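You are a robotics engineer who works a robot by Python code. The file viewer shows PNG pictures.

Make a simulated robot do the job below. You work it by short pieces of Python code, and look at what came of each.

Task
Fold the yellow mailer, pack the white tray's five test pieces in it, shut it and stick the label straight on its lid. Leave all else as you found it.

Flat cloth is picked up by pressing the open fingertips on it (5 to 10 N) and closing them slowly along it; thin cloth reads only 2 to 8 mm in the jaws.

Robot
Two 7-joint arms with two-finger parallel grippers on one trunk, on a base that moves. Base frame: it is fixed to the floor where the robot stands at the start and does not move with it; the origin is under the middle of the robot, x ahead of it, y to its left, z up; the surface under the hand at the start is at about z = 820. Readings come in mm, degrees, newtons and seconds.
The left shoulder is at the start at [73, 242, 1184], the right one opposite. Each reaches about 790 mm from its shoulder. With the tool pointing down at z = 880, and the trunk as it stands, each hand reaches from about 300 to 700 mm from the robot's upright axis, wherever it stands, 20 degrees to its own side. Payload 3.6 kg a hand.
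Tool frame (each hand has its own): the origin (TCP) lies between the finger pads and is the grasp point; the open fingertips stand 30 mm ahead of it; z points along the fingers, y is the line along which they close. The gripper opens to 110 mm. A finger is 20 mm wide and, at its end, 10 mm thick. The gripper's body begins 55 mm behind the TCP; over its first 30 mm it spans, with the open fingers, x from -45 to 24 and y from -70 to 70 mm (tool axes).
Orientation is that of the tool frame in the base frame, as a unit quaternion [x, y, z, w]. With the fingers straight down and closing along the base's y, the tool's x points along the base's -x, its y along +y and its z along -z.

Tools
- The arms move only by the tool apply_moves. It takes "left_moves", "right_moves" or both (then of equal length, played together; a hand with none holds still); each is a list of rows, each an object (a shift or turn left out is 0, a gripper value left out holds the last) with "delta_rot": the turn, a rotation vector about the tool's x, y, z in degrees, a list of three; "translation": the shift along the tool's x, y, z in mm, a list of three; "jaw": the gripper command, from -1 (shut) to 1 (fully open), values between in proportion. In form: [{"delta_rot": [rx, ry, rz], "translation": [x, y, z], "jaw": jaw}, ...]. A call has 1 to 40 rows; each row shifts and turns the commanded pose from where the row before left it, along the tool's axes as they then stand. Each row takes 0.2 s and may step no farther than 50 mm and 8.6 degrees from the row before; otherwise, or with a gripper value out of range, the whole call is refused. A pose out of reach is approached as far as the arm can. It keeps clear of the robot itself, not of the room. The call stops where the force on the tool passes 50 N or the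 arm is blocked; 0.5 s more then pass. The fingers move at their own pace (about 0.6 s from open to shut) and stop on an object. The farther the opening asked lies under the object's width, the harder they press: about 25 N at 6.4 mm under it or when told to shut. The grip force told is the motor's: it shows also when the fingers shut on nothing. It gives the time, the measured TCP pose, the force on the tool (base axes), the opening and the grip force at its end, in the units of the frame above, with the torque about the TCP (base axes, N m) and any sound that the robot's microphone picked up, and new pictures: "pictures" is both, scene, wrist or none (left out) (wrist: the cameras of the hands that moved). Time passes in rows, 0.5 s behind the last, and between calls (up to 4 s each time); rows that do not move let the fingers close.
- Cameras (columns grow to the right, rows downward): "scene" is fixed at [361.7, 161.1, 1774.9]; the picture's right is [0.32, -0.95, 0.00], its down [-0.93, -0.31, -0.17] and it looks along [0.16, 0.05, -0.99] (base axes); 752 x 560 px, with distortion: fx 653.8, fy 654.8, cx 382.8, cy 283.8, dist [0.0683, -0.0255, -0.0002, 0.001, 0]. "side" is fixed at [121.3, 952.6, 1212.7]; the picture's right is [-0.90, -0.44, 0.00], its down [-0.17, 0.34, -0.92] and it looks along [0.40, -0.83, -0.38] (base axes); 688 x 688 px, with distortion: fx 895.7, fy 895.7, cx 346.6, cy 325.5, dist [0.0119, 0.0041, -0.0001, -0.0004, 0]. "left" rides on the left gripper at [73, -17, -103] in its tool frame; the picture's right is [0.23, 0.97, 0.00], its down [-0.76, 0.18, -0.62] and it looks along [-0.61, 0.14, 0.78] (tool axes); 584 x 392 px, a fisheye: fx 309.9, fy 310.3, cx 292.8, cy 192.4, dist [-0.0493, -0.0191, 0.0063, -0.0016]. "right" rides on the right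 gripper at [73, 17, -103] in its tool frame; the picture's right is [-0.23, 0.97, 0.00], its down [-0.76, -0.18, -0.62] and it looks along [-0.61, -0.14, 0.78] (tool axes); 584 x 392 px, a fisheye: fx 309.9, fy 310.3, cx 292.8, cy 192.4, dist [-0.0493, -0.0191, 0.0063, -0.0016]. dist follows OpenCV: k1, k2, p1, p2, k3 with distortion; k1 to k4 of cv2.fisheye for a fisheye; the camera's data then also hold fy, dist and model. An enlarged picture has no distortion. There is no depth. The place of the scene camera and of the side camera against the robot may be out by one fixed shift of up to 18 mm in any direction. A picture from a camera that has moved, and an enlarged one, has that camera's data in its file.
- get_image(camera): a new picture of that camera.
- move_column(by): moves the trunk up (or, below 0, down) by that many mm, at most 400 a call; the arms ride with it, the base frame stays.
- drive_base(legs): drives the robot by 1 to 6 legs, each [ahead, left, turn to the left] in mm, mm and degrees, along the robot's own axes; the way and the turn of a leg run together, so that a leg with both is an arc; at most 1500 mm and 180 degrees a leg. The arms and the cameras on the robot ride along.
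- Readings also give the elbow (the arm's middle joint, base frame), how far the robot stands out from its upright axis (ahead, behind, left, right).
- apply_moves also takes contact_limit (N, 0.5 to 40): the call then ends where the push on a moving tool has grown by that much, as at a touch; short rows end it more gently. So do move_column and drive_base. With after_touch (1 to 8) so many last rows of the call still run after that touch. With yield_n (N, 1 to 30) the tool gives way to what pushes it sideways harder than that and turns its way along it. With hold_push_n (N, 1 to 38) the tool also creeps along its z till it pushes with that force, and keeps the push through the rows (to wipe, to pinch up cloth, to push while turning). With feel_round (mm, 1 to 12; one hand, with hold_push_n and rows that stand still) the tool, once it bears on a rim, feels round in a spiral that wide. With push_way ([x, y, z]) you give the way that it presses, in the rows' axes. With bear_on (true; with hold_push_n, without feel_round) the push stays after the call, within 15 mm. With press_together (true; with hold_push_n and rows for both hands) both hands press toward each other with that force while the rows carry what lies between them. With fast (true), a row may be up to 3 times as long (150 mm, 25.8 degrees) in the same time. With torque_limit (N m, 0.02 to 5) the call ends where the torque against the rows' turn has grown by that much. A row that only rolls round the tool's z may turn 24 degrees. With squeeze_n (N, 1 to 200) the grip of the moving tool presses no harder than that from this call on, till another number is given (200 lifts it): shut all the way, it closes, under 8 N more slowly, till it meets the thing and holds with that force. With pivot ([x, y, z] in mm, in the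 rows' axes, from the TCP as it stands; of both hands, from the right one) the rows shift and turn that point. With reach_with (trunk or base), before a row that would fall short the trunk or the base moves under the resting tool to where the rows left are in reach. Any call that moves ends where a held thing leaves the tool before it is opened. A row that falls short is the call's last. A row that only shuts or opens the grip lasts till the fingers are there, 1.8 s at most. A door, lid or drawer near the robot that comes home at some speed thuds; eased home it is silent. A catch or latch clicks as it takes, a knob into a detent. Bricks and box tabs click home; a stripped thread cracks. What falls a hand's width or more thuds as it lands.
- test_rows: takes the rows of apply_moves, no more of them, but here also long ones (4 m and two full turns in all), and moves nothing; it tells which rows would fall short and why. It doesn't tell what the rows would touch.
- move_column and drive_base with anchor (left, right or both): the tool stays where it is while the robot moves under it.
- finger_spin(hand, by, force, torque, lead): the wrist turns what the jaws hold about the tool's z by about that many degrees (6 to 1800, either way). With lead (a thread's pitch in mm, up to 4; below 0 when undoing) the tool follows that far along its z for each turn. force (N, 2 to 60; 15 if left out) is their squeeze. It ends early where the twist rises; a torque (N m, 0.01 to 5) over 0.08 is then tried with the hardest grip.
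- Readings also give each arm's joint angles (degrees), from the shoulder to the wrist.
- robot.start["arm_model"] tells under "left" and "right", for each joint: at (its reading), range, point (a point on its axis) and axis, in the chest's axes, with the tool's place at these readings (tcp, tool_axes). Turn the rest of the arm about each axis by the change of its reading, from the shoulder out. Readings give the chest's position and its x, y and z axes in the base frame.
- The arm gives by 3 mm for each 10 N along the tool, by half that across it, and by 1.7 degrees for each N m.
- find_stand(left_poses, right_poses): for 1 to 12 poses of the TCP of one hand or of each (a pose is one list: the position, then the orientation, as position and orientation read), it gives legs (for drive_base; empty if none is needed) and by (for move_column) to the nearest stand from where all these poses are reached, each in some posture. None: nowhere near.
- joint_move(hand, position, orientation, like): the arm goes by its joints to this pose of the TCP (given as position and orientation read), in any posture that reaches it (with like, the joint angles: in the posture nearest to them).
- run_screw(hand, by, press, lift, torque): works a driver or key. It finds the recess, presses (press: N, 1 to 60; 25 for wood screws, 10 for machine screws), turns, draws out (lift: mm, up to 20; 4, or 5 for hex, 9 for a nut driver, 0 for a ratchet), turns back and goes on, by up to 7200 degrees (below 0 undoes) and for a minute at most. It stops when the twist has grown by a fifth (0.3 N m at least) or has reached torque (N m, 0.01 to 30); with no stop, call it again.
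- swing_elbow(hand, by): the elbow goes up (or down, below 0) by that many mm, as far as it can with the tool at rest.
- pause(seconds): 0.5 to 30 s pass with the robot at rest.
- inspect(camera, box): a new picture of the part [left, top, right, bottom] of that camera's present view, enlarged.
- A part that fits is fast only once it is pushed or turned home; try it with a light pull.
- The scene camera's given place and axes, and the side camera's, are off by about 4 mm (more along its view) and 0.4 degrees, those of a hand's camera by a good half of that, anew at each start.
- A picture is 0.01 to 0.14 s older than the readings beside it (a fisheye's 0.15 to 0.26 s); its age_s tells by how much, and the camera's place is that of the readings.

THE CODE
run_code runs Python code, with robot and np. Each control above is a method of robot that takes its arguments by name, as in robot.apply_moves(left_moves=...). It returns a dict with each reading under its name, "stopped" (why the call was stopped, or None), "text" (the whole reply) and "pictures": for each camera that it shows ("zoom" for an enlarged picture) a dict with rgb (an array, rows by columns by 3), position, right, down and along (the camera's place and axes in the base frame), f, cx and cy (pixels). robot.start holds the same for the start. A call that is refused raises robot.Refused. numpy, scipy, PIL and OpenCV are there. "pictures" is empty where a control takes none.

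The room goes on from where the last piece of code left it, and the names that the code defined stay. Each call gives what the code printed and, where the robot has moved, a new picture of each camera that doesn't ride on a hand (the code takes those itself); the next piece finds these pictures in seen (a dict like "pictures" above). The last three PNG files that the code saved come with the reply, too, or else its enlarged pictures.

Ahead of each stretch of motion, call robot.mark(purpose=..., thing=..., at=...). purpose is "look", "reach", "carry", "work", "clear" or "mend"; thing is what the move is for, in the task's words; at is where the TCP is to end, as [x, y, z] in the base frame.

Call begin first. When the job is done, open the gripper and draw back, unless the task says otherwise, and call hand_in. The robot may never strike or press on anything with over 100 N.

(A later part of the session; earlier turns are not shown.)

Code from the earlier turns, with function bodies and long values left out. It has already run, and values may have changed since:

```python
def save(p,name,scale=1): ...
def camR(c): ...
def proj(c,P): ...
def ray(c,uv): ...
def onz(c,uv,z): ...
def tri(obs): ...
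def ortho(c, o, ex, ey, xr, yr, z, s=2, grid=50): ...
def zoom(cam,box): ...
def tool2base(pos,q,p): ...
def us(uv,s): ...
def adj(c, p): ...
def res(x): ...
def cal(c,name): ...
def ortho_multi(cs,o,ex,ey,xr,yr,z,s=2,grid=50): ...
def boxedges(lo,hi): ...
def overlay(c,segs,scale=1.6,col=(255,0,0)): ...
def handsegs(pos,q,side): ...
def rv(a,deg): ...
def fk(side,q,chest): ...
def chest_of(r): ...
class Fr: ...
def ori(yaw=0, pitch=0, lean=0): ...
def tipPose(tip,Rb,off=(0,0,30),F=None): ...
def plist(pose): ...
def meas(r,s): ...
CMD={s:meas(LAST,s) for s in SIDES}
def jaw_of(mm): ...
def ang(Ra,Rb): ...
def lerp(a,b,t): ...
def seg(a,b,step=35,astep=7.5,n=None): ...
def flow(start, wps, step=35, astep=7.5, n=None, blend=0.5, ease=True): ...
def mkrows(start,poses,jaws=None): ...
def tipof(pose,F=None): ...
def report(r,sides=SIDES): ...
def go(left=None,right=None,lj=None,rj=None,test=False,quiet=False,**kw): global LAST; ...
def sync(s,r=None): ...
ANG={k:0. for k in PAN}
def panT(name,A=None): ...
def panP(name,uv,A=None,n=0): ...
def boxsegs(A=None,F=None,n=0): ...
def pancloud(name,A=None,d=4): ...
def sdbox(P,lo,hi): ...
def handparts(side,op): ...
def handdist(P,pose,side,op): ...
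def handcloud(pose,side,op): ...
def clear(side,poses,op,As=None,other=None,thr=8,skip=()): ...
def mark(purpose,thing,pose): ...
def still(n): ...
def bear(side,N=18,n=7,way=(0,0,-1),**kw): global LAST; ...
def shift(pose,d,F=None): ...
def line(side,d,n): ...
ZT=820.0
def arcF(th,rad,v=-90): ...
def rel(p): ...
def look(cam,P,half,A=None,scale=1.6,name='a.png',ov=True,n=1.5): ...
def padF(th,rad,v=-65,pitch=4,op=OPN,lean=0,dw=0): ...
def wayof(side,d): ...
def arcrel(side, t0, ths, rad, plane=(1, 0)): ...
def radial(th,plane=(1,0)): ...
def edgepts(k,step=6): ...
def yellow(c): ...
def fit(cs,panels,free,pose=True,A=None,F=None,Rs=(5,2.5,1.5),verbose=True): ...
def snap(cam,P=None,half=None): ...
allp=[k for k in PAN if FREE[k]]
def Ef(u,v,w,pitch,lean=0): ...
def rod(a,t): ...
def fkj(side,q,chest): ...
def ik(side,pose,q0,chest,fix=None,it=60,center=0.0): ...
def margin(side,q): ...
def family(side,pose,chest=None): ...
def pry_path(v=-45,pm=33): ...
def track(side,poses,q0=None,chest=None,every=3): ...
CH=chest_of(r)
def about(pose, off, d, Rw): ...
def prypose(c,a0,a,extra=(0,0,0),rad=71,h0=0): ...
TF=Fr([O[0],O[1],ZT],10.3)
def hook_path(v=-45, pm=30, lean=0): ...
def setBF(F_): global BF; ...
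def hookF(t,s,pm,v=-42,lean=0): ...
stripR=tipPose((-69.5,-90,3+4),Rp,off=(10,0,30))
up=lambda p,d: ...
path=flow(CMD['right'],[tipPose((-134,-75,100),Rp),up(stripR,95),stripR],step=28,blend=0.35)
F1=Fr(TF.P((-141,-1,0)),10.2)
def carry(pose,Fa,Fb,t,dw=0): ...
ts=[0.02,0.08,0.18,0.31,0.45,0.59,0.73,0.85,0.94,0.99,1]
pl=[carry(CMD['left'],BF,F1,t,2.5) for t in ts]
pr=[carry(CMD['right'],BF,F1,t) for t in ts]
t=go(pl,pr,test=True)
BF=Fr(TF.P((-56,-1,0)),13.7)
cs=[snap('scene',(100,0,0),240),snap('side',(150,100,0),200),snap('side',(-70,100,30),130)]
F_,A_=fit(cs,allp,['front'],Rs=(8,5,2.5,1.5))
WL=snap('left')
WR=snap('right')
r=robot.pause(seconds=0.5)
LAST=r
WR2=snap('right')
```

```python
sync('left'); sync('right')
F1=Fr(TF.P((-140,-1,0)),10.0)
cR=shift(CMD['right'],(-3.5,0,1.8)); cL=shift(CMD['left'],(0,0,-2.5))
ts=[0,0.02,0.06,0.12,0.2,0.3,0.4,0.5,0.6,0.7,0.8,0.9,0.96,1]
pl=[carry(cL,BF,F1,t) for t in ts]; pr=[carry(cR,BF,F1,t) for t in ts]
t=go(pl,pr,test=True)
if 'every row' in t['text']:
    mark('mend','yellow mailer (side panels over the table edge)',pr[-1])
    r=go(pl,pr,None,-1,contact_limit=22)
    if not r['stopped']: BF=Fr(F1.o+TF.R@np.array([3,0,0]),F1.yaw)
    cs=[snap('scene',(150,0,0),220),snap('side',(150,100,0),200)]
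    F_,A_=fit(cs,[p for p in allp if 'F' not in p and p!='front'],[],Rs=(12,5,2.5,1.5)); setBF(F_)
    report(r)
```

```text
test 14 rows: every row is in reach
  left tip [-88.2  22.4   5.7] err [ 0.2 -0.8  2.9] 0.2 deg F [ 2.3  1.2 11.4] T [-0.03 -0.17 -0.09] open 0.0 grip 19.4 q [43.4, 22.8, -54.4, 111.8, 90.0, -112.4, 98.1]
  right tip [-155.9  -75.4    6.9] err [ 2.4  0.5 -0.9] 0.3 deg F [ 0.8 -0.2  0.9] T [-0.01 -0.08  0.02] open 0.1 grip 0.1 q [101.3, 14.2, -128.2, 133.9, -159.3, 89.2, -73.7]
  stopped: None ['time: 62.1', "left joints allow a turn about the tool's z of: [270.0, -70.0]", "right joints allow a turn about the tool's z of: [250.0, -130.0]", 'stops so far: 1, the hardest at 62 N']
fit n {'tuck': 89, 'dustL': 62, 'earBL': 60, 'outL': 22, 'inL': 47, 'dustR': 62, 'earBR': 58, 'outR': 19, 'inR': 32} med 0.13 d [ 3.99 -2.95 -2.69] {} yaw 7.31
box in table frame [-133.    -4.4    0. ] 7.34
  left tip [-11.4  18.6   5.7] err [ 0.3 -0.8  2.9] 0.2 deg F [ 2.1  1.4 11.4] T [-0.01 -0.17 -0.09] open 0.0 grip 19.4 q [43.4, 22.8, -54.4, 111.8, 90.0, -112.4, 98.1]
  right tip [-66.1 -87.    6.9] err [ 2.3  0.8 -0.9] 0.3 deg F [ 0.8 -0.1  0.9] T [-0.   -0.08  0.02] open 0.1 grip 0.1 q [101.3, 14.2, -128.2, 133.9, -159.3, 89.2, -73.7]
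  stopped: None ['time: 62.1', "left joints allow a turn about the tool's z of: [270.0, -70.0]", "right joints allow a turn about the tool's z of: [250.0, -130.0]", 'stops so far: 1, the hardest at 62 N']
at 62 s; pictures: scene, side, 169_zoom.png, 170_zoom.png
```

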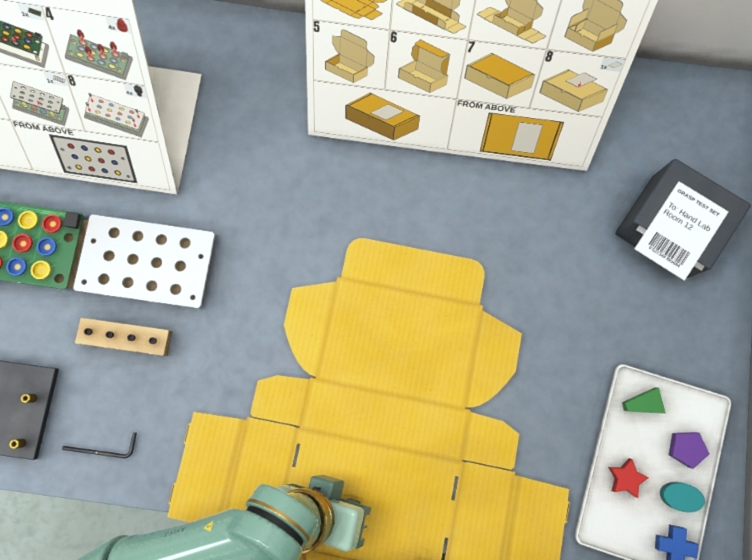

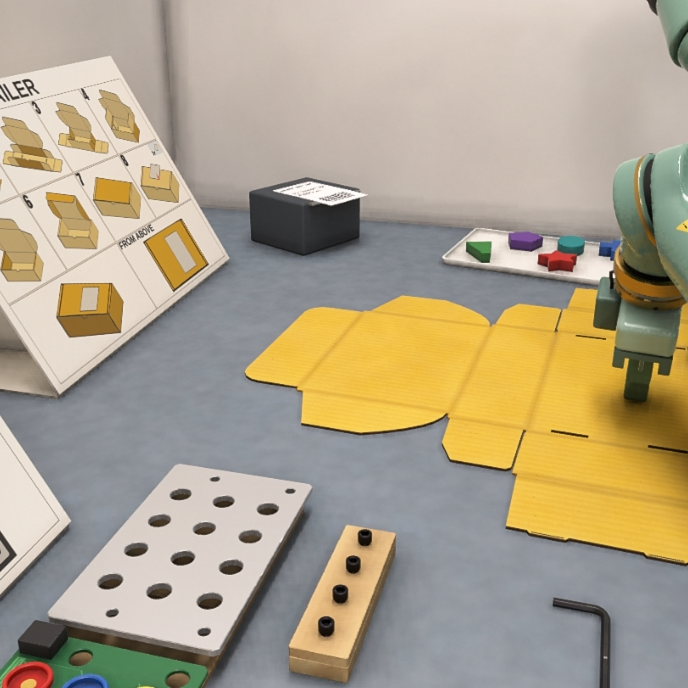

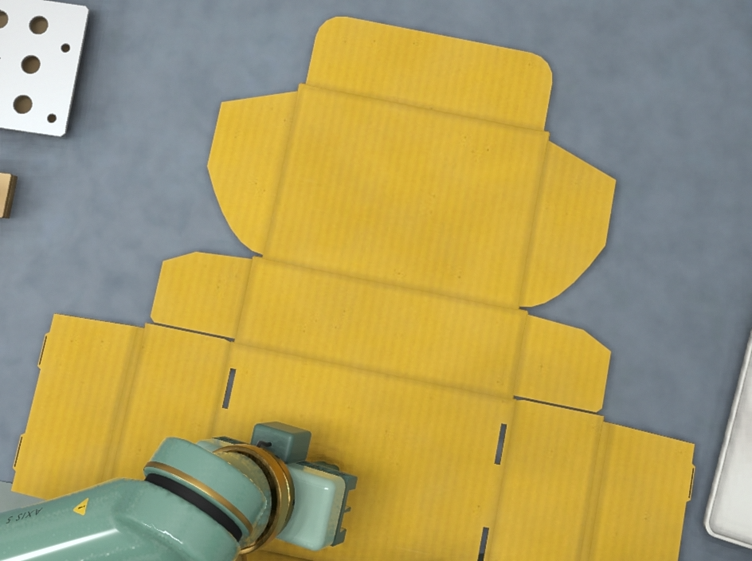

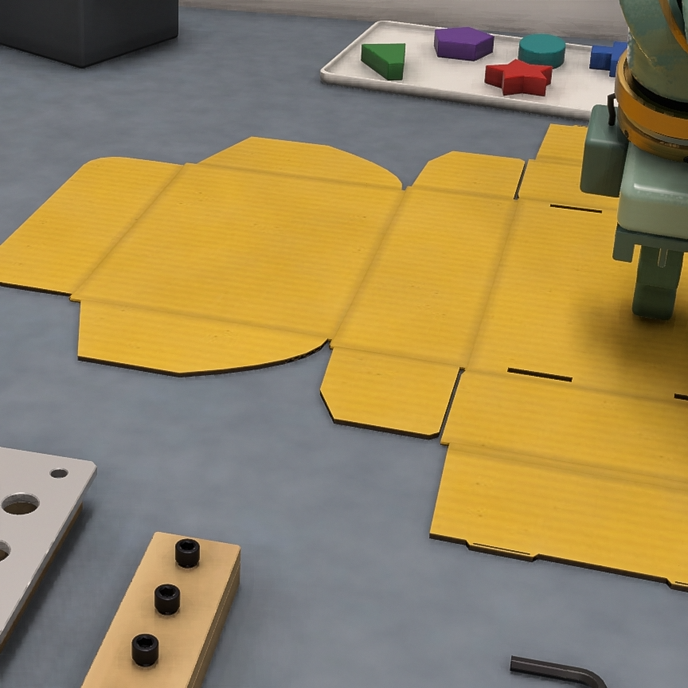

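```python
OBST={'plate':((92,268,0),(212,465,26)),'block':((18,283,0),(62,405,34)),'key':((-125,325,0),(-85,430,6)),'tray':((-150,-485,0),(105,-287,14)),'pieces':((-150,-460,0),(75,-310,30)),'cardL':((255,338,0),(455,700,260))}
def obst(side,poses,op,thr=20):
    worst={}
    for i,p in enumerate(poses):
        P=TF.inv(handcloud(p,side,op[i] if hasattr(op,'__len__') else op))
        ds={k:sdbox(P,*b).min() for k,b in OBST.items()}; ds['table']=sdbox(P,(-184,-510,-60),(575,900,0)).min()
        for k,dv in ds.items():
            if dv<thr and dv<worst.get(k,(99,))[0]: worst[k]=(round(float(dv),1),i)
    print('obst',side,worst)
def tilted(F,deg):
    G=Fr(F.o,F.yaw); h=TF.P((-184,0,0)); R=rv(TF.R[:,1],-deg); G.R=R@F.R; G.o=h+R@(F.o-h); return G
def touch(side,pose,op,names,A,d,parts=('f+','f-','F+','F-'),F=None):
    # slide the hand along d (box axes) till the fingers just touch the named panels
    F=F or BF; P=F.P(np.vstack([pancloud(k,A) for k in names])); d=np.array(d,float); d/=np.linalg.norm(d); hp=handparts(side,op)
    p=shift(pose,-d*45,F)
    for _ in range(200):
        X=(P-p[0])@p[1]; g=min(sdbox(X,*hp[k]).min() for k in parts)-1.5
        if g<0.15: return p
        p=shift(p,d*min(g,8),F)
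        if (p[0]-pose[0])@(F.R@d)>45: break
    print('no touch'); return pose
RbL=rv([0,0,1],25)@ori(lean=63)
def barL(th,rho=178,vt=141,Rb=None,A=None):
    Rb=RbL if Rb is None else Rb
    t=np.radians(th); e=np.array([np.cos(t),0,np.sin(t)]); n=np.array([-np.sin(t),0,np.cos(t)])
    p=tipPose(np.array([76.5,vt,1.5])+rho*e-15*n,Rb)
    return touch('left',p,0,['dustL','lid'],dict(A or ANG,back=th),n)
for th in (14,16,18): print(th,tipof(barL(th)).round(1),handcloud(barL(th),'left',0)[:,2].min()-ZT, panP('dustL',(255,169),dict(ANG,back=th),-1.5))
print('tilt 11:',BF.inv(tilted(BF,11).P((245,169,0))))
under=barL(15.5); outp=shift(under,rv([0,0,1],25)@np.array([0,52,0]))
sync('left')
pl=flow(CMD['left'],[shift(CMD['left'],(8,12,60)),tipPose((150,215,85),rv([0,0,1],18)@ori(lean=50)),shift(outp,(0,0,25)),outp],step=45,astep=8)
s1=[barL(t) for t in range(18,61,6)]; s2=[barL(t) for t in range(66,141,8)]
go(pl+[under]+s1+s2,test=True)
obst('left',pl+[under]+s1,0); clear('left',pl,0,other=(meas(LAST,'right'),0))
clear('left',s1+s2,0,[dict(ANG,back=t) for t in list(range(18,61,6))+list(range(66,141,8))])
o=track('left',pl+[under]+s1+s2)
```

```text
14 [259.4 141.    3.7] -6.7387417851718965 [250.06066998 169.          43.22761478]
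16 [259.4 141.    9.5] -0.9492557123388679 [248.49866876 169.          49.25937547]
18 [259.1 141.   15.5] 5.035623785199391 [246.72711365 169.          55.23294872]
tilt 11: [239.41539281 168.71077811  58.07609022]
test 30 rows: every row is in reach
obst left {'block': (-14.6, 10), 'plate': (-5.2, 9), 'table': (-2.4, 10)}
clear left {'hand': (58.8, 0), 'table': (-2.4, 10)}
clear left {('dustL', 'F-'): (0.0, 0), 'table': (5.0, 0), ('dustL', 'F+'): (0.0, 14), ('dustL', 'f+'): (2.6, 17), ('dustL', 'f-'): (7.2, 11)}
   0 [  48.   24.  -56.  113.   94. -112.  101.] m 31 e 0.000 elbow [-152.  338.  147.]
   3 [ 49.  37. -45. 109. 103. -99.  86.] m 35 e 0.000 elbow [-168.  402.  180.]
   6 [ 45.  41. -31.  89. 114. -89.  62.] m 50 e 0.000 elbow [-187.  422.  183.]
   9 [ 51.  21. -19.  48. 114. -83.  32.] m 44 e 0.000 elbow [-132.  336.  166.]
   12 [ 56.  13. -16.  38. 107. -80.  26.] m 36 e 0.000 elbow [-105.  294.  177.]
   15 [ 51.  17. -16.  57. 105. -83.  43.] m 40 e 0.000 elbow [-125.  314.  162.]
   18 [ 47.  22. -17.  76. 106. -86.  58.] m 45 e 0.000 elbow [-148.  341.  153.]
   21 [ 40.  30. -16.  97. 108. -85.  71.] m 47 e 0.000 elbow [-184.  379.  147.]
   24 [ 30.  39. -13. 117. 108. -81.  80.] m 27 e 0.000 elbow [-240.  419.  145.]
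   27 [ 12.  45.  -5. 132. 106. -74.  79.] m 12 e 0.000 elbow [-314.  442.  143.]
   29 [ -3.  44.   1. 137. 103. -70.  72.] m 7 e 0.000 elbow [-373.  439.  140.]
at 62 s; pictures: scene, side
```

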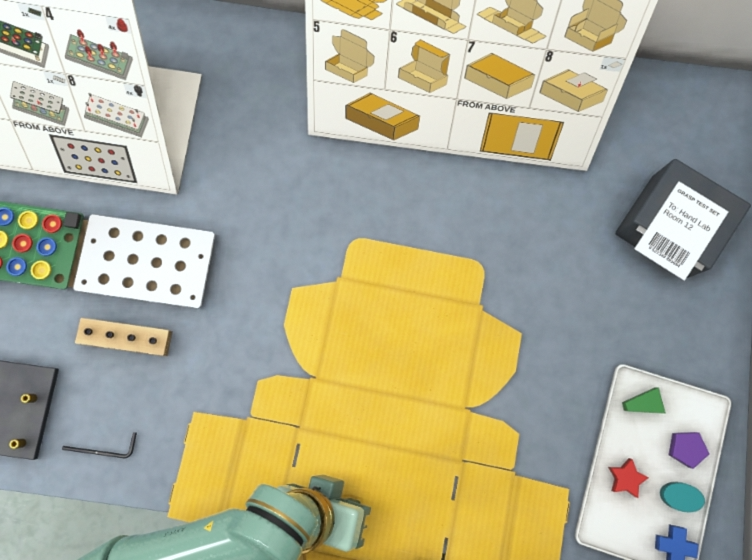

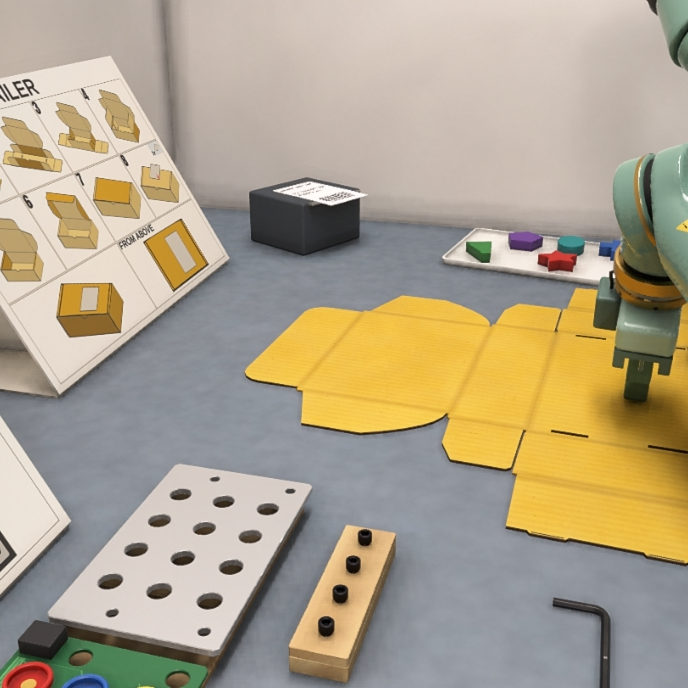

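```python
OPF=80
def forkR(roll=0,lean=68,az=20): return rv([0,-1,0],roll)@rv([0,0,1],az)@ori(lean=lean) if False else rv([0,0,1],az)@ori(lean=lean)@rv([0,0,1],roll)
def forkL(th,rho=178,vt=141,roll=None,op=OPF,A=None):
    roll=np.interp(th,[0,25,60,140],[0,0,25,100]) if roll is None else roll
    Rb=forkR(roll); t=np.radians(th); e=np.array([np.cos(t),0,np.sin(t)]); n=np.array([-np.sin(t),0,np.cos(t)])
    p=tipPose(np.array([76.5,vt,1.5])+rho*e-12*n,Rb,off=(0,op/2,30))
    return touch('left',p,op,['dustL','lid'],dict(A or ANG,back=th),n,parts=('f+','F+'))
for th in (9,11,13): print(th,BF.inv(forkL(th)[0]+forkL(th)[1]@[0,40,30]).round(1),handcloud(forkL(th),'left',OPF)[:,2].min()-ZT, panP('dustL',(255,169),dict(ANG,back=th),-1.5))
under=forkL(11); outp=shift(under,rv([0,0,1],20)@np.array([0,50,3]))
pl=flow(CMD['left'],[shift(CMD['left'],(8,12,65)),tipPose((150,205,110),rv([0,0,1],15)@ori(lean=52)),shift(outp,(0,0,30)),outp],step=45,astep=8)
t1=list(range(14,61,6)); t2=list(range(66,141,8))
s1=[forkL(t) for t in t1]; s2=[forkL(t) for t in t2]
go(pl+[under]+s1+s2,test=True)
obst('left',pl+[under]+s1,OPF); clear('left',pl,[0,0,0,20,50]+[80]*20,other=(meas(LAST,'right'),0))
clear('left',s1+s2,OPF,[dict(ANG,back=t) for t in t1+t2],thr=20)
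o=track('left',pl+[under]+s1+s2); print(len(pl))
```

```text
9 [255.2 141.   11. ] 1.753358158961305 [253.03702049 169.          27.9420195 ]
11 [254.9 141.   16.4] 7.174015925649428 [252.00666574 169.          34.0869649 ]
13 [254.4 141.   22. ] 12.735439613356107 [250.76248315 169.          40.1922081 ]
test 30 rows: every row is in reach
obst left {'table': (7.2, 11), 'plate': (14.6, 10), 'block': (18.3, 10)}
clear left {'hand': (58.6, 0)}
clear left {('dustL', 'f+'): (0.1, 17), ('dustL', 'F+'): (0.0, 7), 'table': (15.6, 0)}
   0 [  48.   24.  -56.  113.   94. -112.  101.] m 31 e 0.000 elbow [-152.  338.  148.]
   3 [  51.   37.  -46.  110.  105. -100.   86.] m 34 e 0.000 elbow [-161.  401.  186.]
   6 [ 48.  40. -32.  89. 119. -92.  62.] m 45 e 0.000 elbow [-178.  421.  190.]
   9 [ 56.  20. -18.  45. 121. -90.  33.] m 43 e 0.000 elbow [-114.  331.  185.]
   12 [ 59.  12. -14.  37. 112. -87.  28.] m 35 e 0.000 elbow [-95. 291. 190.]
   15 [ 53.  15. -13.  58. 111. -91.  39.] m 38 e 0.000 elbow [-116.  307.  170.]
   18 [ 47.  19. -13.  78. 112. -92.  41.] m 42 e 0.000 elbow [-142.  329.  152.]
   21 [ 38.  26. -10. 102. 113. -92.  36.] m 42 e 0.000 elbow [-188.  361.  133.]
   24 [ 24.  31.  -4. 123. 114. -90.  20.] m 21 e 0.000 elbow [-256.  388.  114.]
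   27 [  2.  31.   6. 137. 113. -88.  -8.] m 7 e 0.000 elbow [-354.  386.   97.]
   29 [-12.  27.  10. 139. 113. -88. -34.] m 5 e 0.000 elbow [-423.  363.   95.]
11
at 62 s; pictures: scene, side
```

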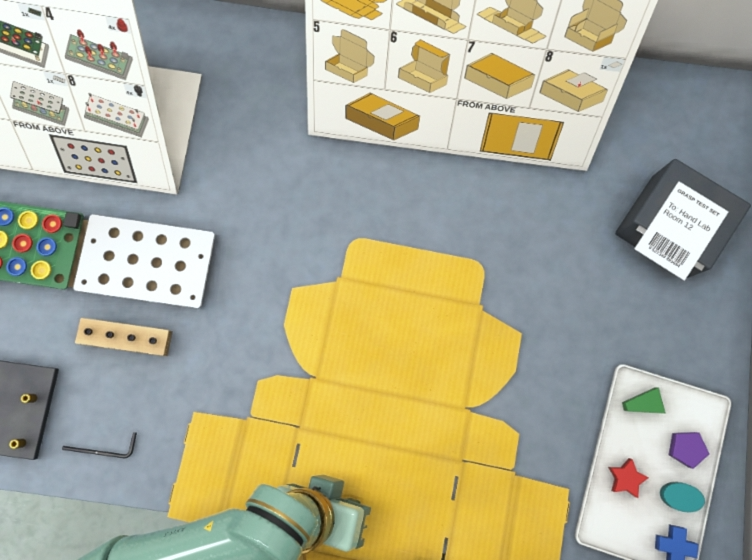

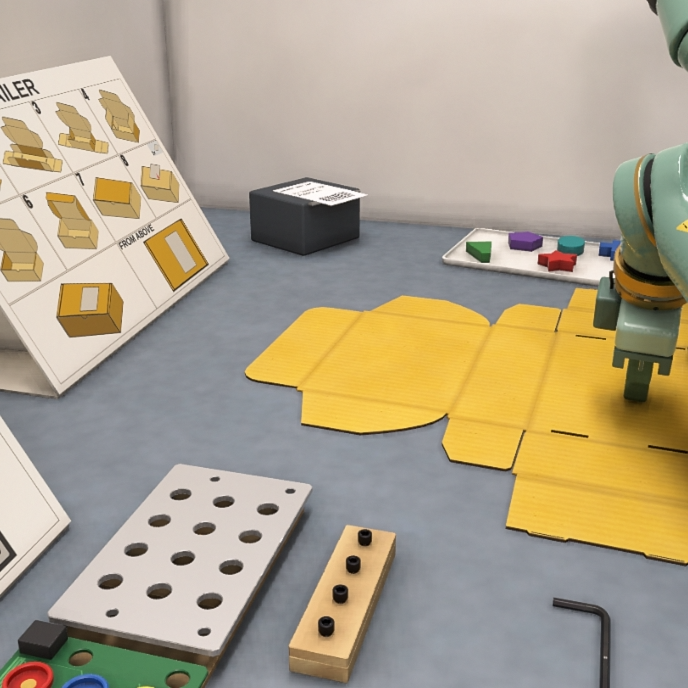

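```python
sync('right'); c=CMD['right']
dz=[0,0,0,0,0,0.8,2,3.3,4.6,5.8,6.5]
pr=[shift(c,(0,0,-d)) for d in dz]
lj=[-1,-1]+[jaw_of(OPF)]*9
mark('reach','lid of the mailer',outp)
r=go(pl,pr,lj,None)
def fit_tilt(cs,panels,A,t0=8):
    best=[]
    return None
z1=snap('side',(200,120,30),150); z2=snap('scene',(150,0,20),230)
for nm,z in (('a.png',z1),('b.png',z2)): overlay(z,boxsegs(F=tilted(BF,8),n=1.5),1.5).save(nm)
```

```text
left tip [241.9 172.4  53.5] err [-1.  -1.5 -3. ] 0.1 deg F [ 0.2 -0.2 -0.6] T [-0.02  0.    0.01] open 80.3 grip 0.0 q [55.2, 16.9, -12.5, 41.3, 116.2, -92.2, 29.4]
  right tip [-68.2 -85.9   3.2] err [-2.1  1.2  2.8] 0.2 deg F [-0.3 -1.4  5. ] T [ 0.   -0.05  0.02] open 0.2 grip 0.2 q [100.7, 13.8, -128.5, 133.4, -159.8, 89.1, -73.5]
  stopped: None ['time: 64.9', "left joints allow a turn about the tool's z of: [200.0, -150.0]", "right joints allow a turn about the tool's z of: [250.0, -130.0]", 'stops so far: 1, the hardest at 62 N']
at 65 s; pictures: scene, side, a.png, b.png
```

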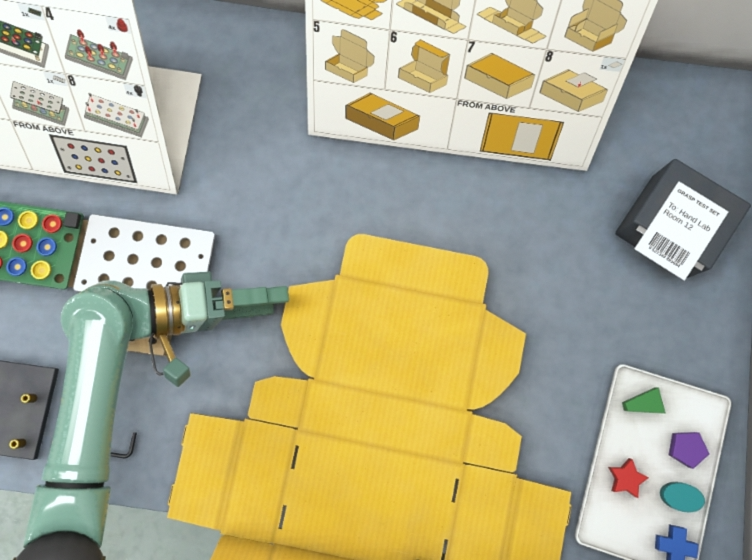

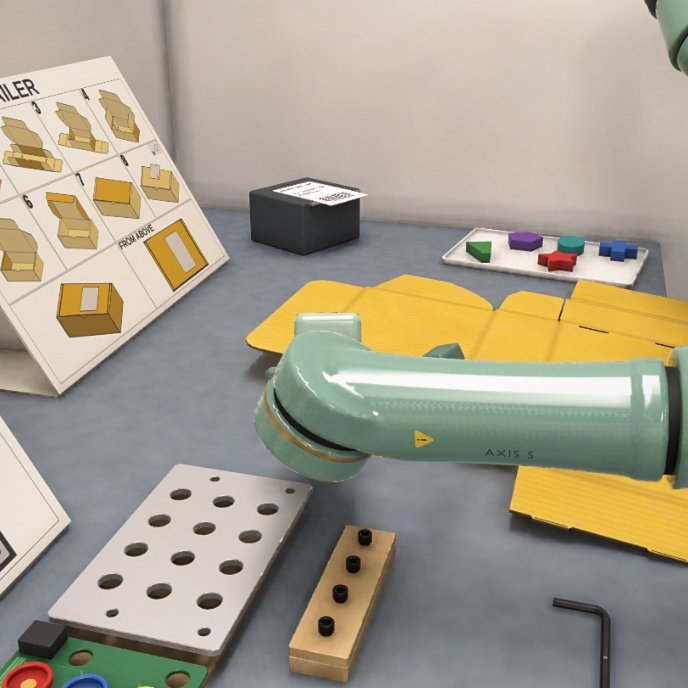

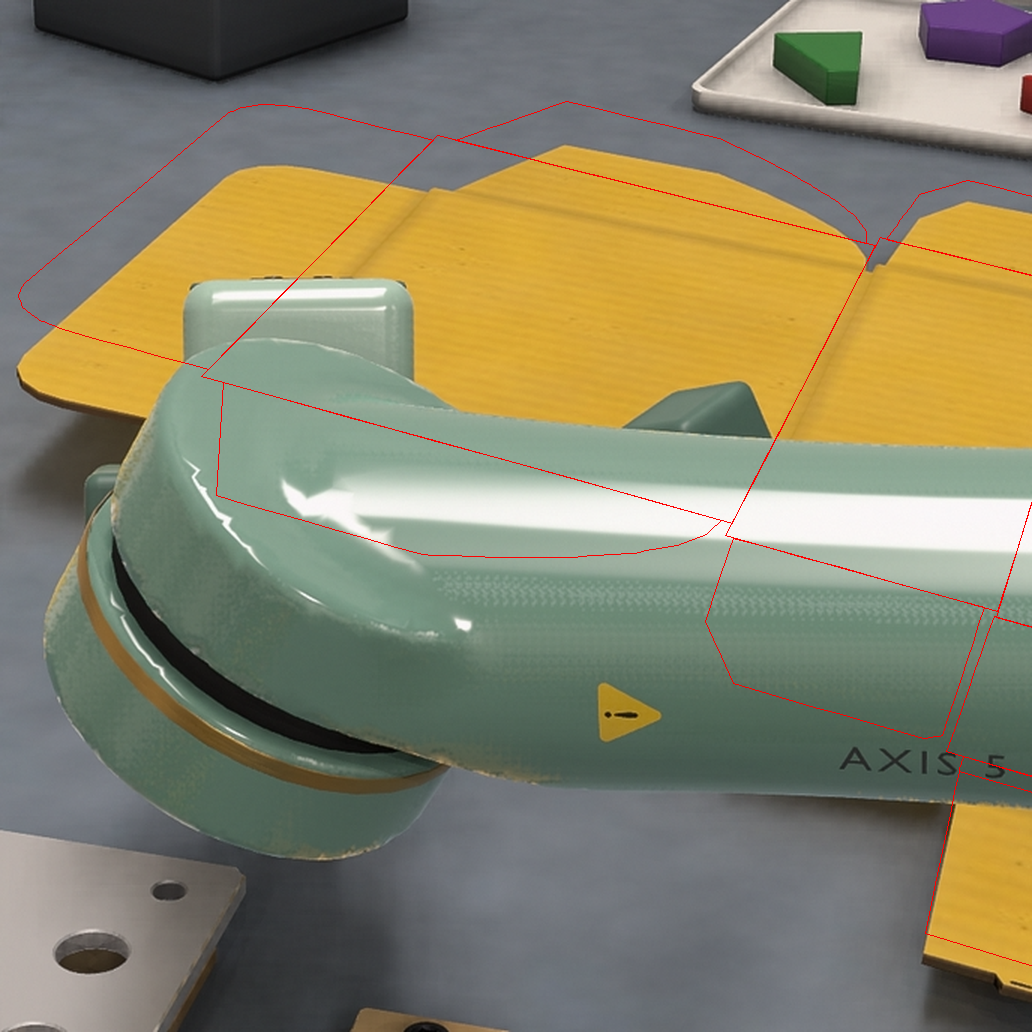

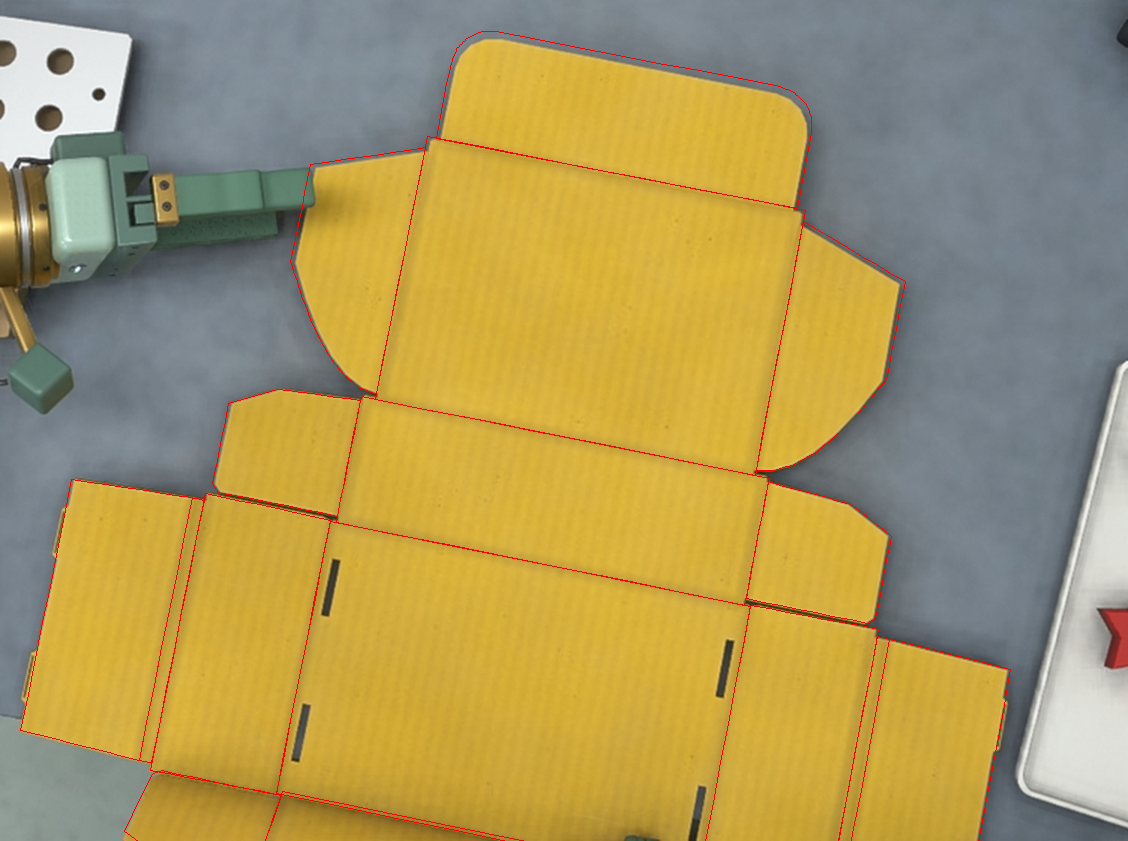

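```python
c=CMD['right']
r=go(None,[shift(c,(0,0,-1)),shift(c,(0,0,-2.2))],pictures='none')
WL=snap('left'); z1=snap('side',(200,120,30),150)
def tiltfit(cs,panels,t0=9):
    best=None
    for t in (t0,):
        pass
G=tilted(BF,10); Adroop=dict(ANG,back=-2.5,lid=-1.5)
overlay(WL,boxsegs(Adroop,F=G,n=1.5),2).save('a.png'); overlay(z1,boxsegs(Adroop,F=G,n=1.5),1.5).save('b.png')
print(BF.inv(G.P(panP('dustL',(250,169),Adroop,-1.5))))
```

```text
right tip [-67.6 -86.5   0.3] err [-1.4  0.5  2.1] 0.2 deg F [-0.6  2.3  2.9] T [0.05 0.07 0.  ] open 0.1 grip 0.1 q [100.4, 13.9, -128.8, 133.3, -160.2, 88.9, -73.4]
  stopped: None ['time: 65.6', "right joints allow a turn about the tool's z of: [250.0, -130.0]", 'stops so far: 1, the hardest at 62 N']
[246.6663374  168.8491791   43.56686526]
at 66 s; pictures: scene, side, a.png, b.png
```

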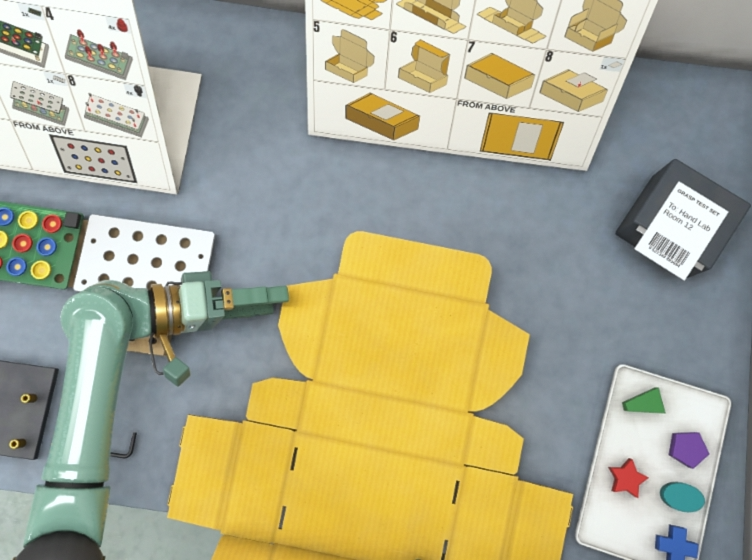

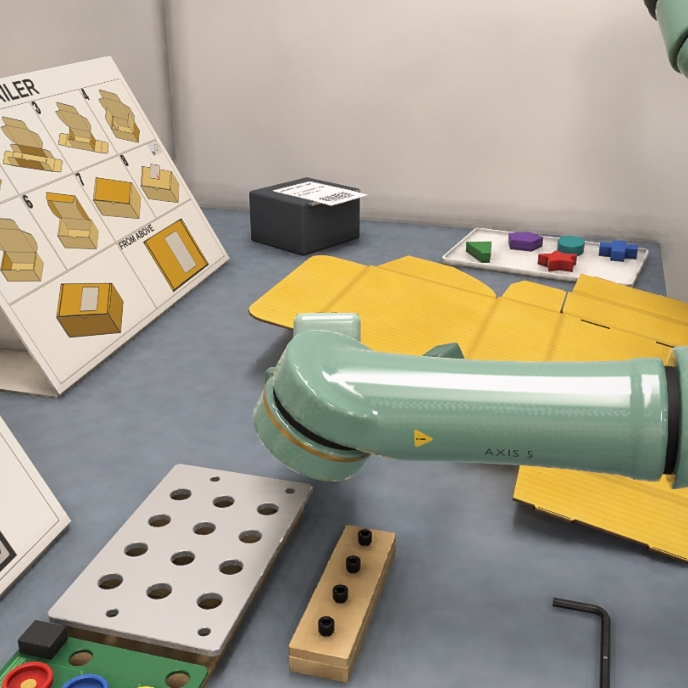

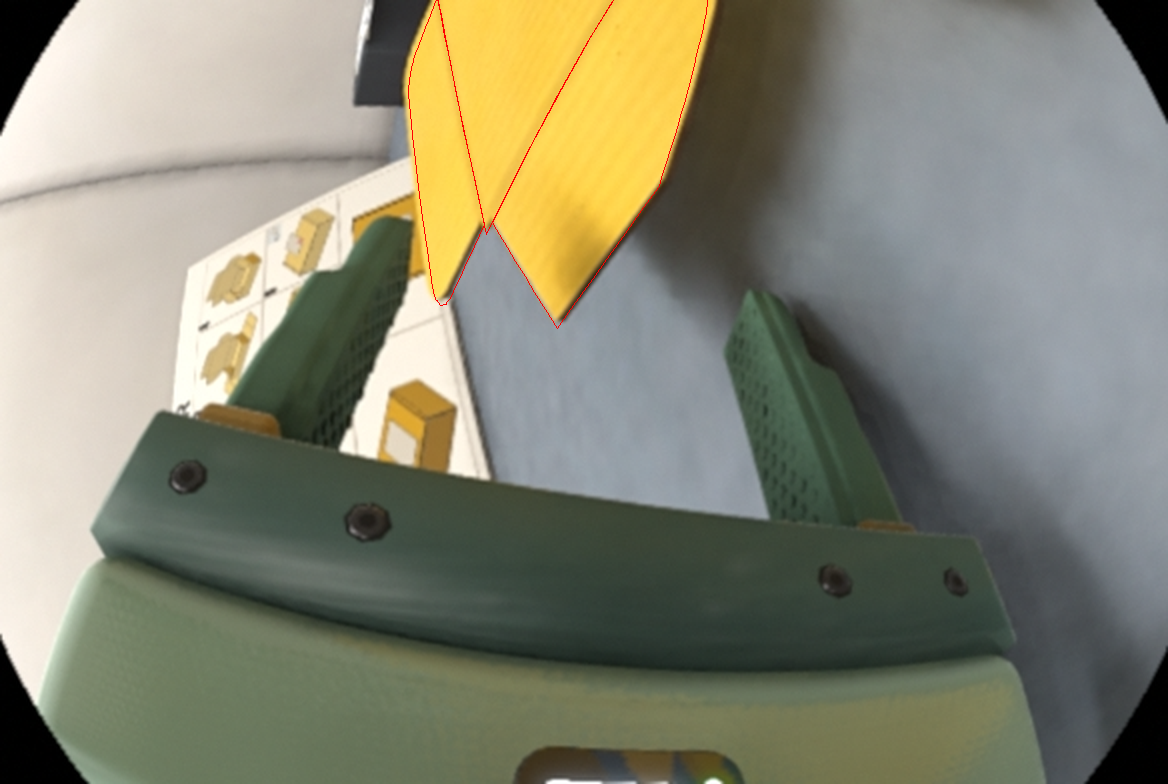

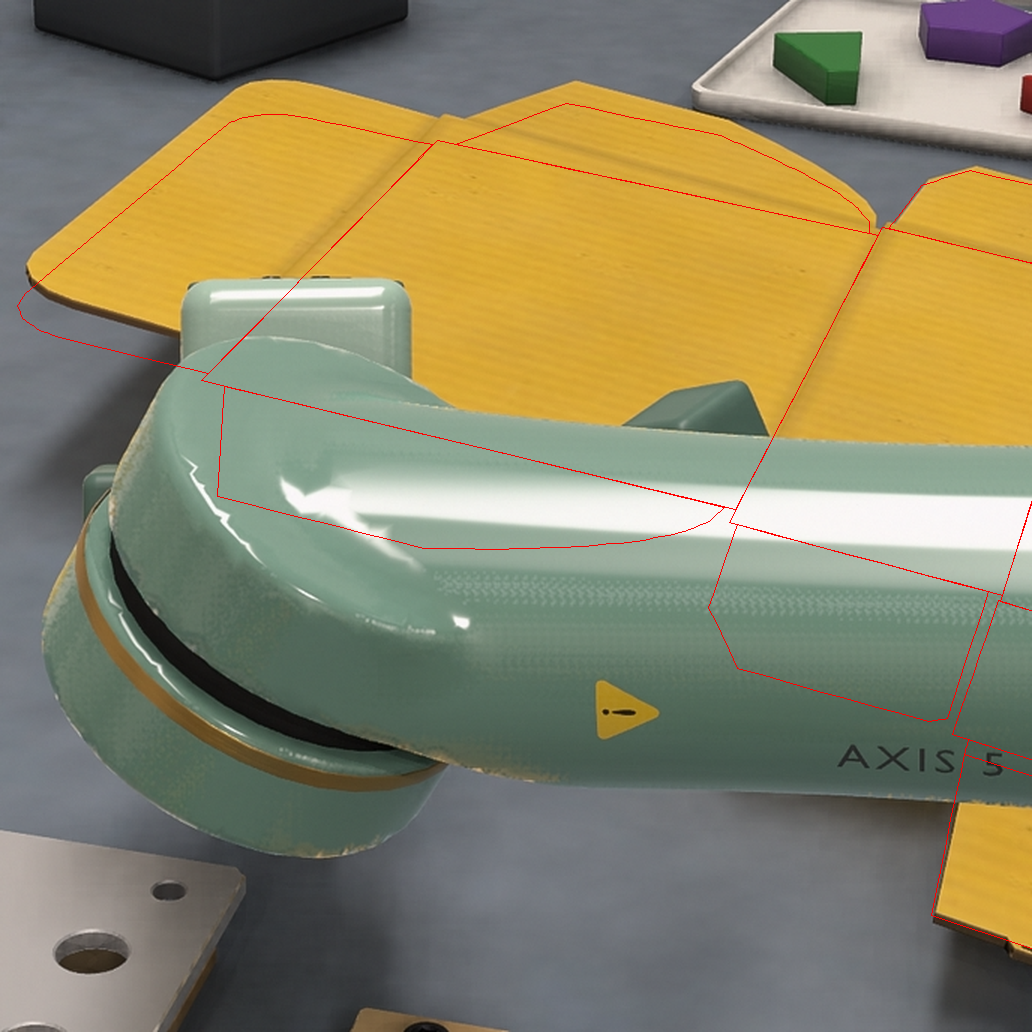

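```python
under2=shift(forkL(11),(0,0,3.5))
mark('reach','lid of the mailer',under2)
r=go(seg(CMD['left'],under2,step=20))
holdR=tipPose((15,-70,20),ori(lean=-20))
sync('right'); c=CMD['right']
pr=[shift(c,(1,0,2.5)),shift(c,(3,0,7))]+flow(shift(c,(3,0,7)),[tipPose((-40,-80,26),ori(pitch=14,lean=-6)),holdR],step=25)
clear('right',pr,0,thr=5); go(None,pr,test=True)
mark('work','yellow mailer (hold its base down)',shift(holdR,(0,0,-14)))
r=go(None,pr,None,-1)
r=bear('right',26,9)
cs=[snap('scene',(100,0,0),240)]
F_,A_=fit(cs,['outL','inL','outR','inR'],[],Rs=(8,5,2.5,1.5)); setBF(F_)
z1=snap('side',(200,120,30),150); WL=snap('left')
F_,A_=fit(cs+[z1,WL],['earBL','earBR','dustL','dustR','tuck'],['back','lid','dustL'],pose=False,A=dict(ANG,back=7,lid=3,dustL=5),Rs=(10,5,2.5,1.5))
overlay(WL,boxsegs(A_,n=1.5),2).save('a.png')
```

```text
left tip [258.9 125.5  53.5] err [-1.1 -1.4 -3.5] 0.1 deg F [ 0.7  0.1 -0.2] T [ 0.01 -0.01 -0.01] open 80.3 grip 0.1 q [58.6, 11.6, -14.1, 36.4, 112.0, -87.1, 27.2]
  stopped: None ['time: 66.6', "left joints allow a turn about the tool's z of: [200.0, -150.0]", 'stops so far: 1, the hardest at 62 N']
clear right {('base', 'f+'): (-2.3, 0), ('base', 'f-'): (-2.5, 0), ('front', 'f+'): (-2.2, 0), ('front', 'f-'): (-1.9, 0), ('front', 'F+'): (-3.9, 0), ('front', 'F-'): (-3.3, 0), 'table': (-0.7, 0)}
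test 7 rows: every row is in reach
  right tip [ 14.7 -71.4  18.6] err [-0.4 -1.5 -1.4] 0.4 deg F [-0.4 -1.   0. ] T [ 0.    0.02 -0.04] open 0.1 grip 0.0 q [97.4, 34.8, -115.4, 113.3, -113.5, 54.3, -111.6]
  stopped: None ['time: 69.1', "right joints allow a turn about the tool's z of: [320.0, -70.0]", 'stops so far: 1, the hardest at 62 N']
  left tip [257.9 125.3  53. ] err [-2.1 -1.6 -4. ] 0.2 deg F [-0.2  0.9 -1.3] T [-0.02 -0.06 -0.01] open 80.3 grip 0.0 q [58.5, 11.6, -14.0, 36.4, 112.0, -87.1, 27.0]
  right tip [ 13.5 -72.5   4.1] err [ -1.8  -2.7 -16. ] 0.7 deg F [-2.1 -2.9 25.7] T [-0.02  0.03 -0.03] open 0.1 grip 0.1 q [95.3, 34.3, -115.9, 111.7, -115.0, 52.7, -111.3]
  stopped: None ['time: 71.1', "right joints allow a turn about the tool's z of: [320.0, -70.0]", 'stops so far: 1, the hardest at 62 N']
fit n {'outL': 3, 'inL': 33, 'outR': 2, 'inR': 15} med 0.07 d [-1.22 -0.09 -0.15] {} yaw 7.18
box in table frame [-134.3   -4.8    0. ] 7.21
fit n {'earBL': 50, 'earBR': 34, 'dustL': 44, 'dustR': 62, 'tuck': 141} med 0.14 d  {'back': np.float64(6.0), 'lid': np.float64(2.7), 'dustL': np.float64(8.2)} yaw 7.21
at 71 s; pictures: scene, side, a.png
```

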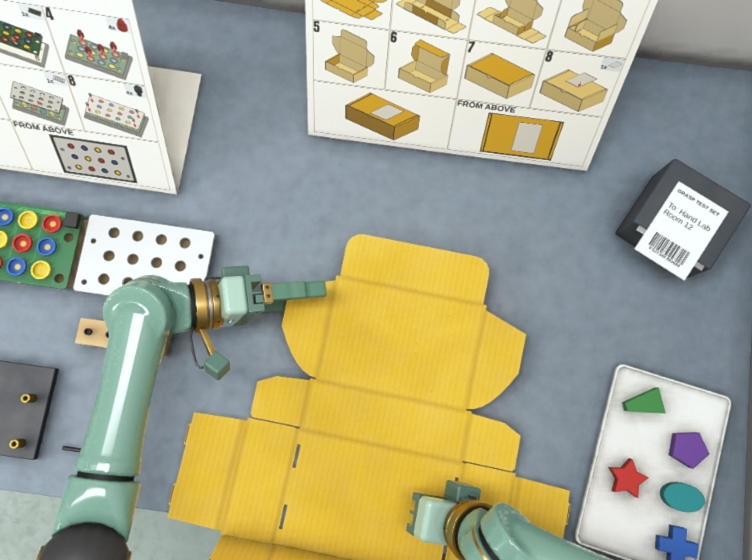

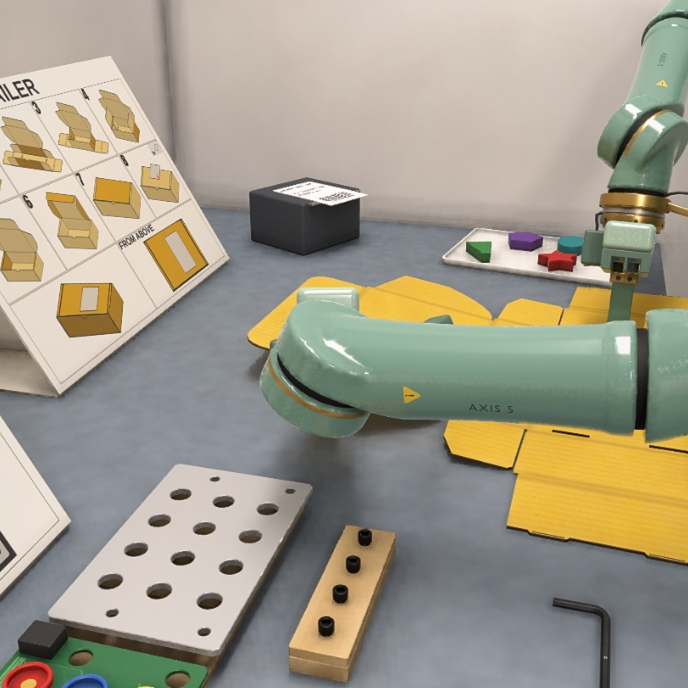

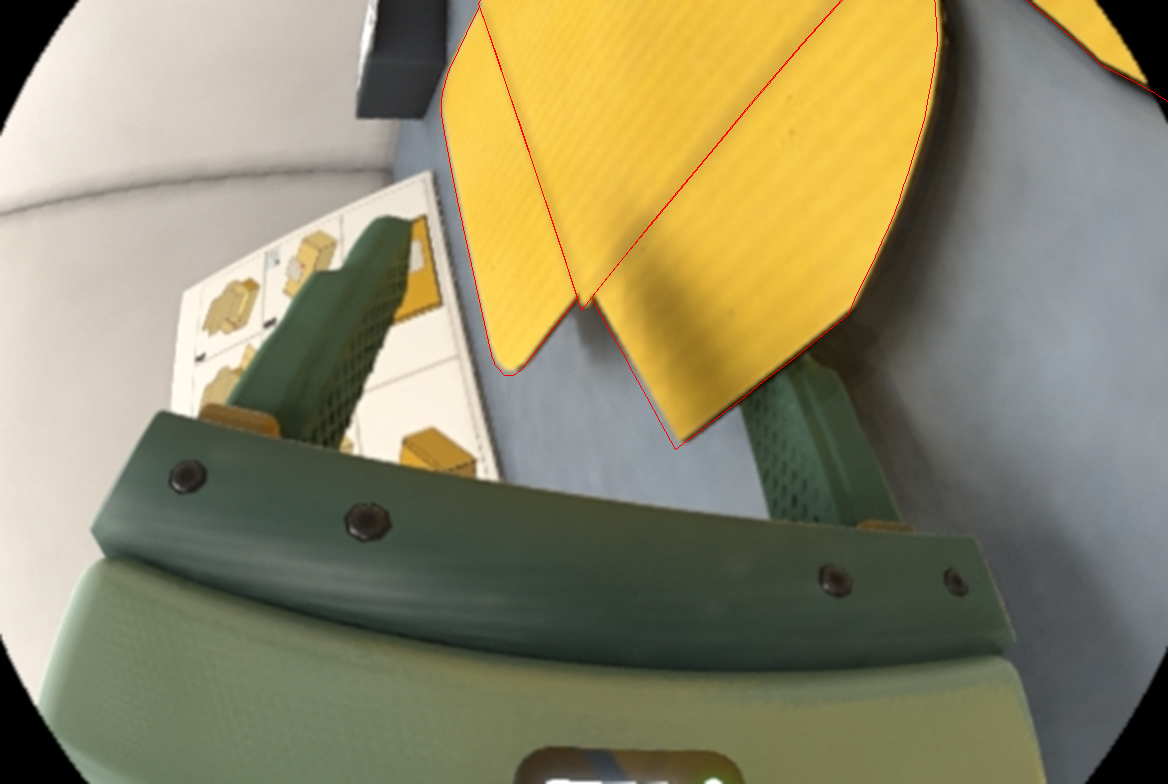

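```python
def forkB(th,rho,vt,lean,az,roll,op=OPF,lid=4,dust=7):
    Rb=forkR(roll,lean,az); A=dict(ANG,back=th,lid=lid,dustL=dust)
    Rl,tl=panT('lid',A); n=Rl[:,2]
    p=tipPose(panP('lid',(76.5+rho,vt),A)-8*n,Rb,off=(0,op/2,30))
    return touch('left',p,op,['dustL','lid'],A,n,parts=('f+','F+')),A
tab=[(9,175,133,72,18,2),(12,171,124,77,16,6),(16,167,116,81,14,10),(21,164,112,83,12,15),(27,162,111,84,10,20),(34,161,111,85,8,27),(41,160,111,85,7,33),(48,160,111,85,6,39),(55,160,111,85,6,45),(62,160,111,85,6,51),(68,160,111,85,6,56),(71,160,111,85,6,59)]
S1=[forkB(*x) for x in tab]; s1=[shift(x[0],(1,1,2)) for x in S1]
go(s1,test=True); obst('left',s1,OPF); clear('left',s1,OPF,[x[1] for x in S1],thr=15)
clear('right',[meas(LAST,'right')],0,dict(ANG,back=80,lid=6),thr=30)
print([round(ang(a[1],b[1]),1) for a,b in zip([CMD['left']]+s1,s1)])
o=track('left',s1)
```

```text
test 12 rows: every row is in reach
obst left {'table': (16.4, 0)}
clear left {('dustL', 'f+'): (0.7, 7), ('dustL', 'F+'): (-1.2, 2), ('lid', 'f+'): (2.8, 5)}
clear right {('base', 'f+'): (1.2, 0), ('base', 'f-'): (-1.6, 0), ('base', 'F+'): (24.5, 0), ('base', 'F-'): (19.2, 0), ('back', 'bulge'): (29.4, 0), ('lid', 'bulge'): (28.9, 0), ('dustR', 'bulge'): (28.6, 0), ('dustR', 'wrist'): (24.4, 0), ('earBR', 'bulge'): (29.0, 0), 'table': (0.5, 0)}
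[np.float64(5.2), np.float64(7.0), np.float64(6.2), np.float64(6.0), np.float64(5.7), np.float64(7.5), np.float64(6.2), np.float64(6.2), np.float64(6.0), np.float64(6.0), np.float64(5.0), np.float64(3.0)]
   0 [ 59.  10. -10.  33. 115. -91.  23.] m 31 e 0.000 elbow [-91. 285. 192.]
   3 [  54.    8.   -0.   41.  121. -104.   15.] m 31 e 0.000 elbow [-106.  275.  170.]
   6 [  46.    9.    1.   62.  128. -112.   14.] m 32 e 0.000 elbow [-136.  280.  139.]
   9 [  37.   12.    0.   83.  132. -111.    7.] m 32 e 0.000 elbow [-179.  296.  109.]
   11 [  32.   14.   -0.   91.  133. -108.    1.] m 31 e 0.000 elbow [-201.  306.   99.]
at 71 s; pictures: scene, side
```

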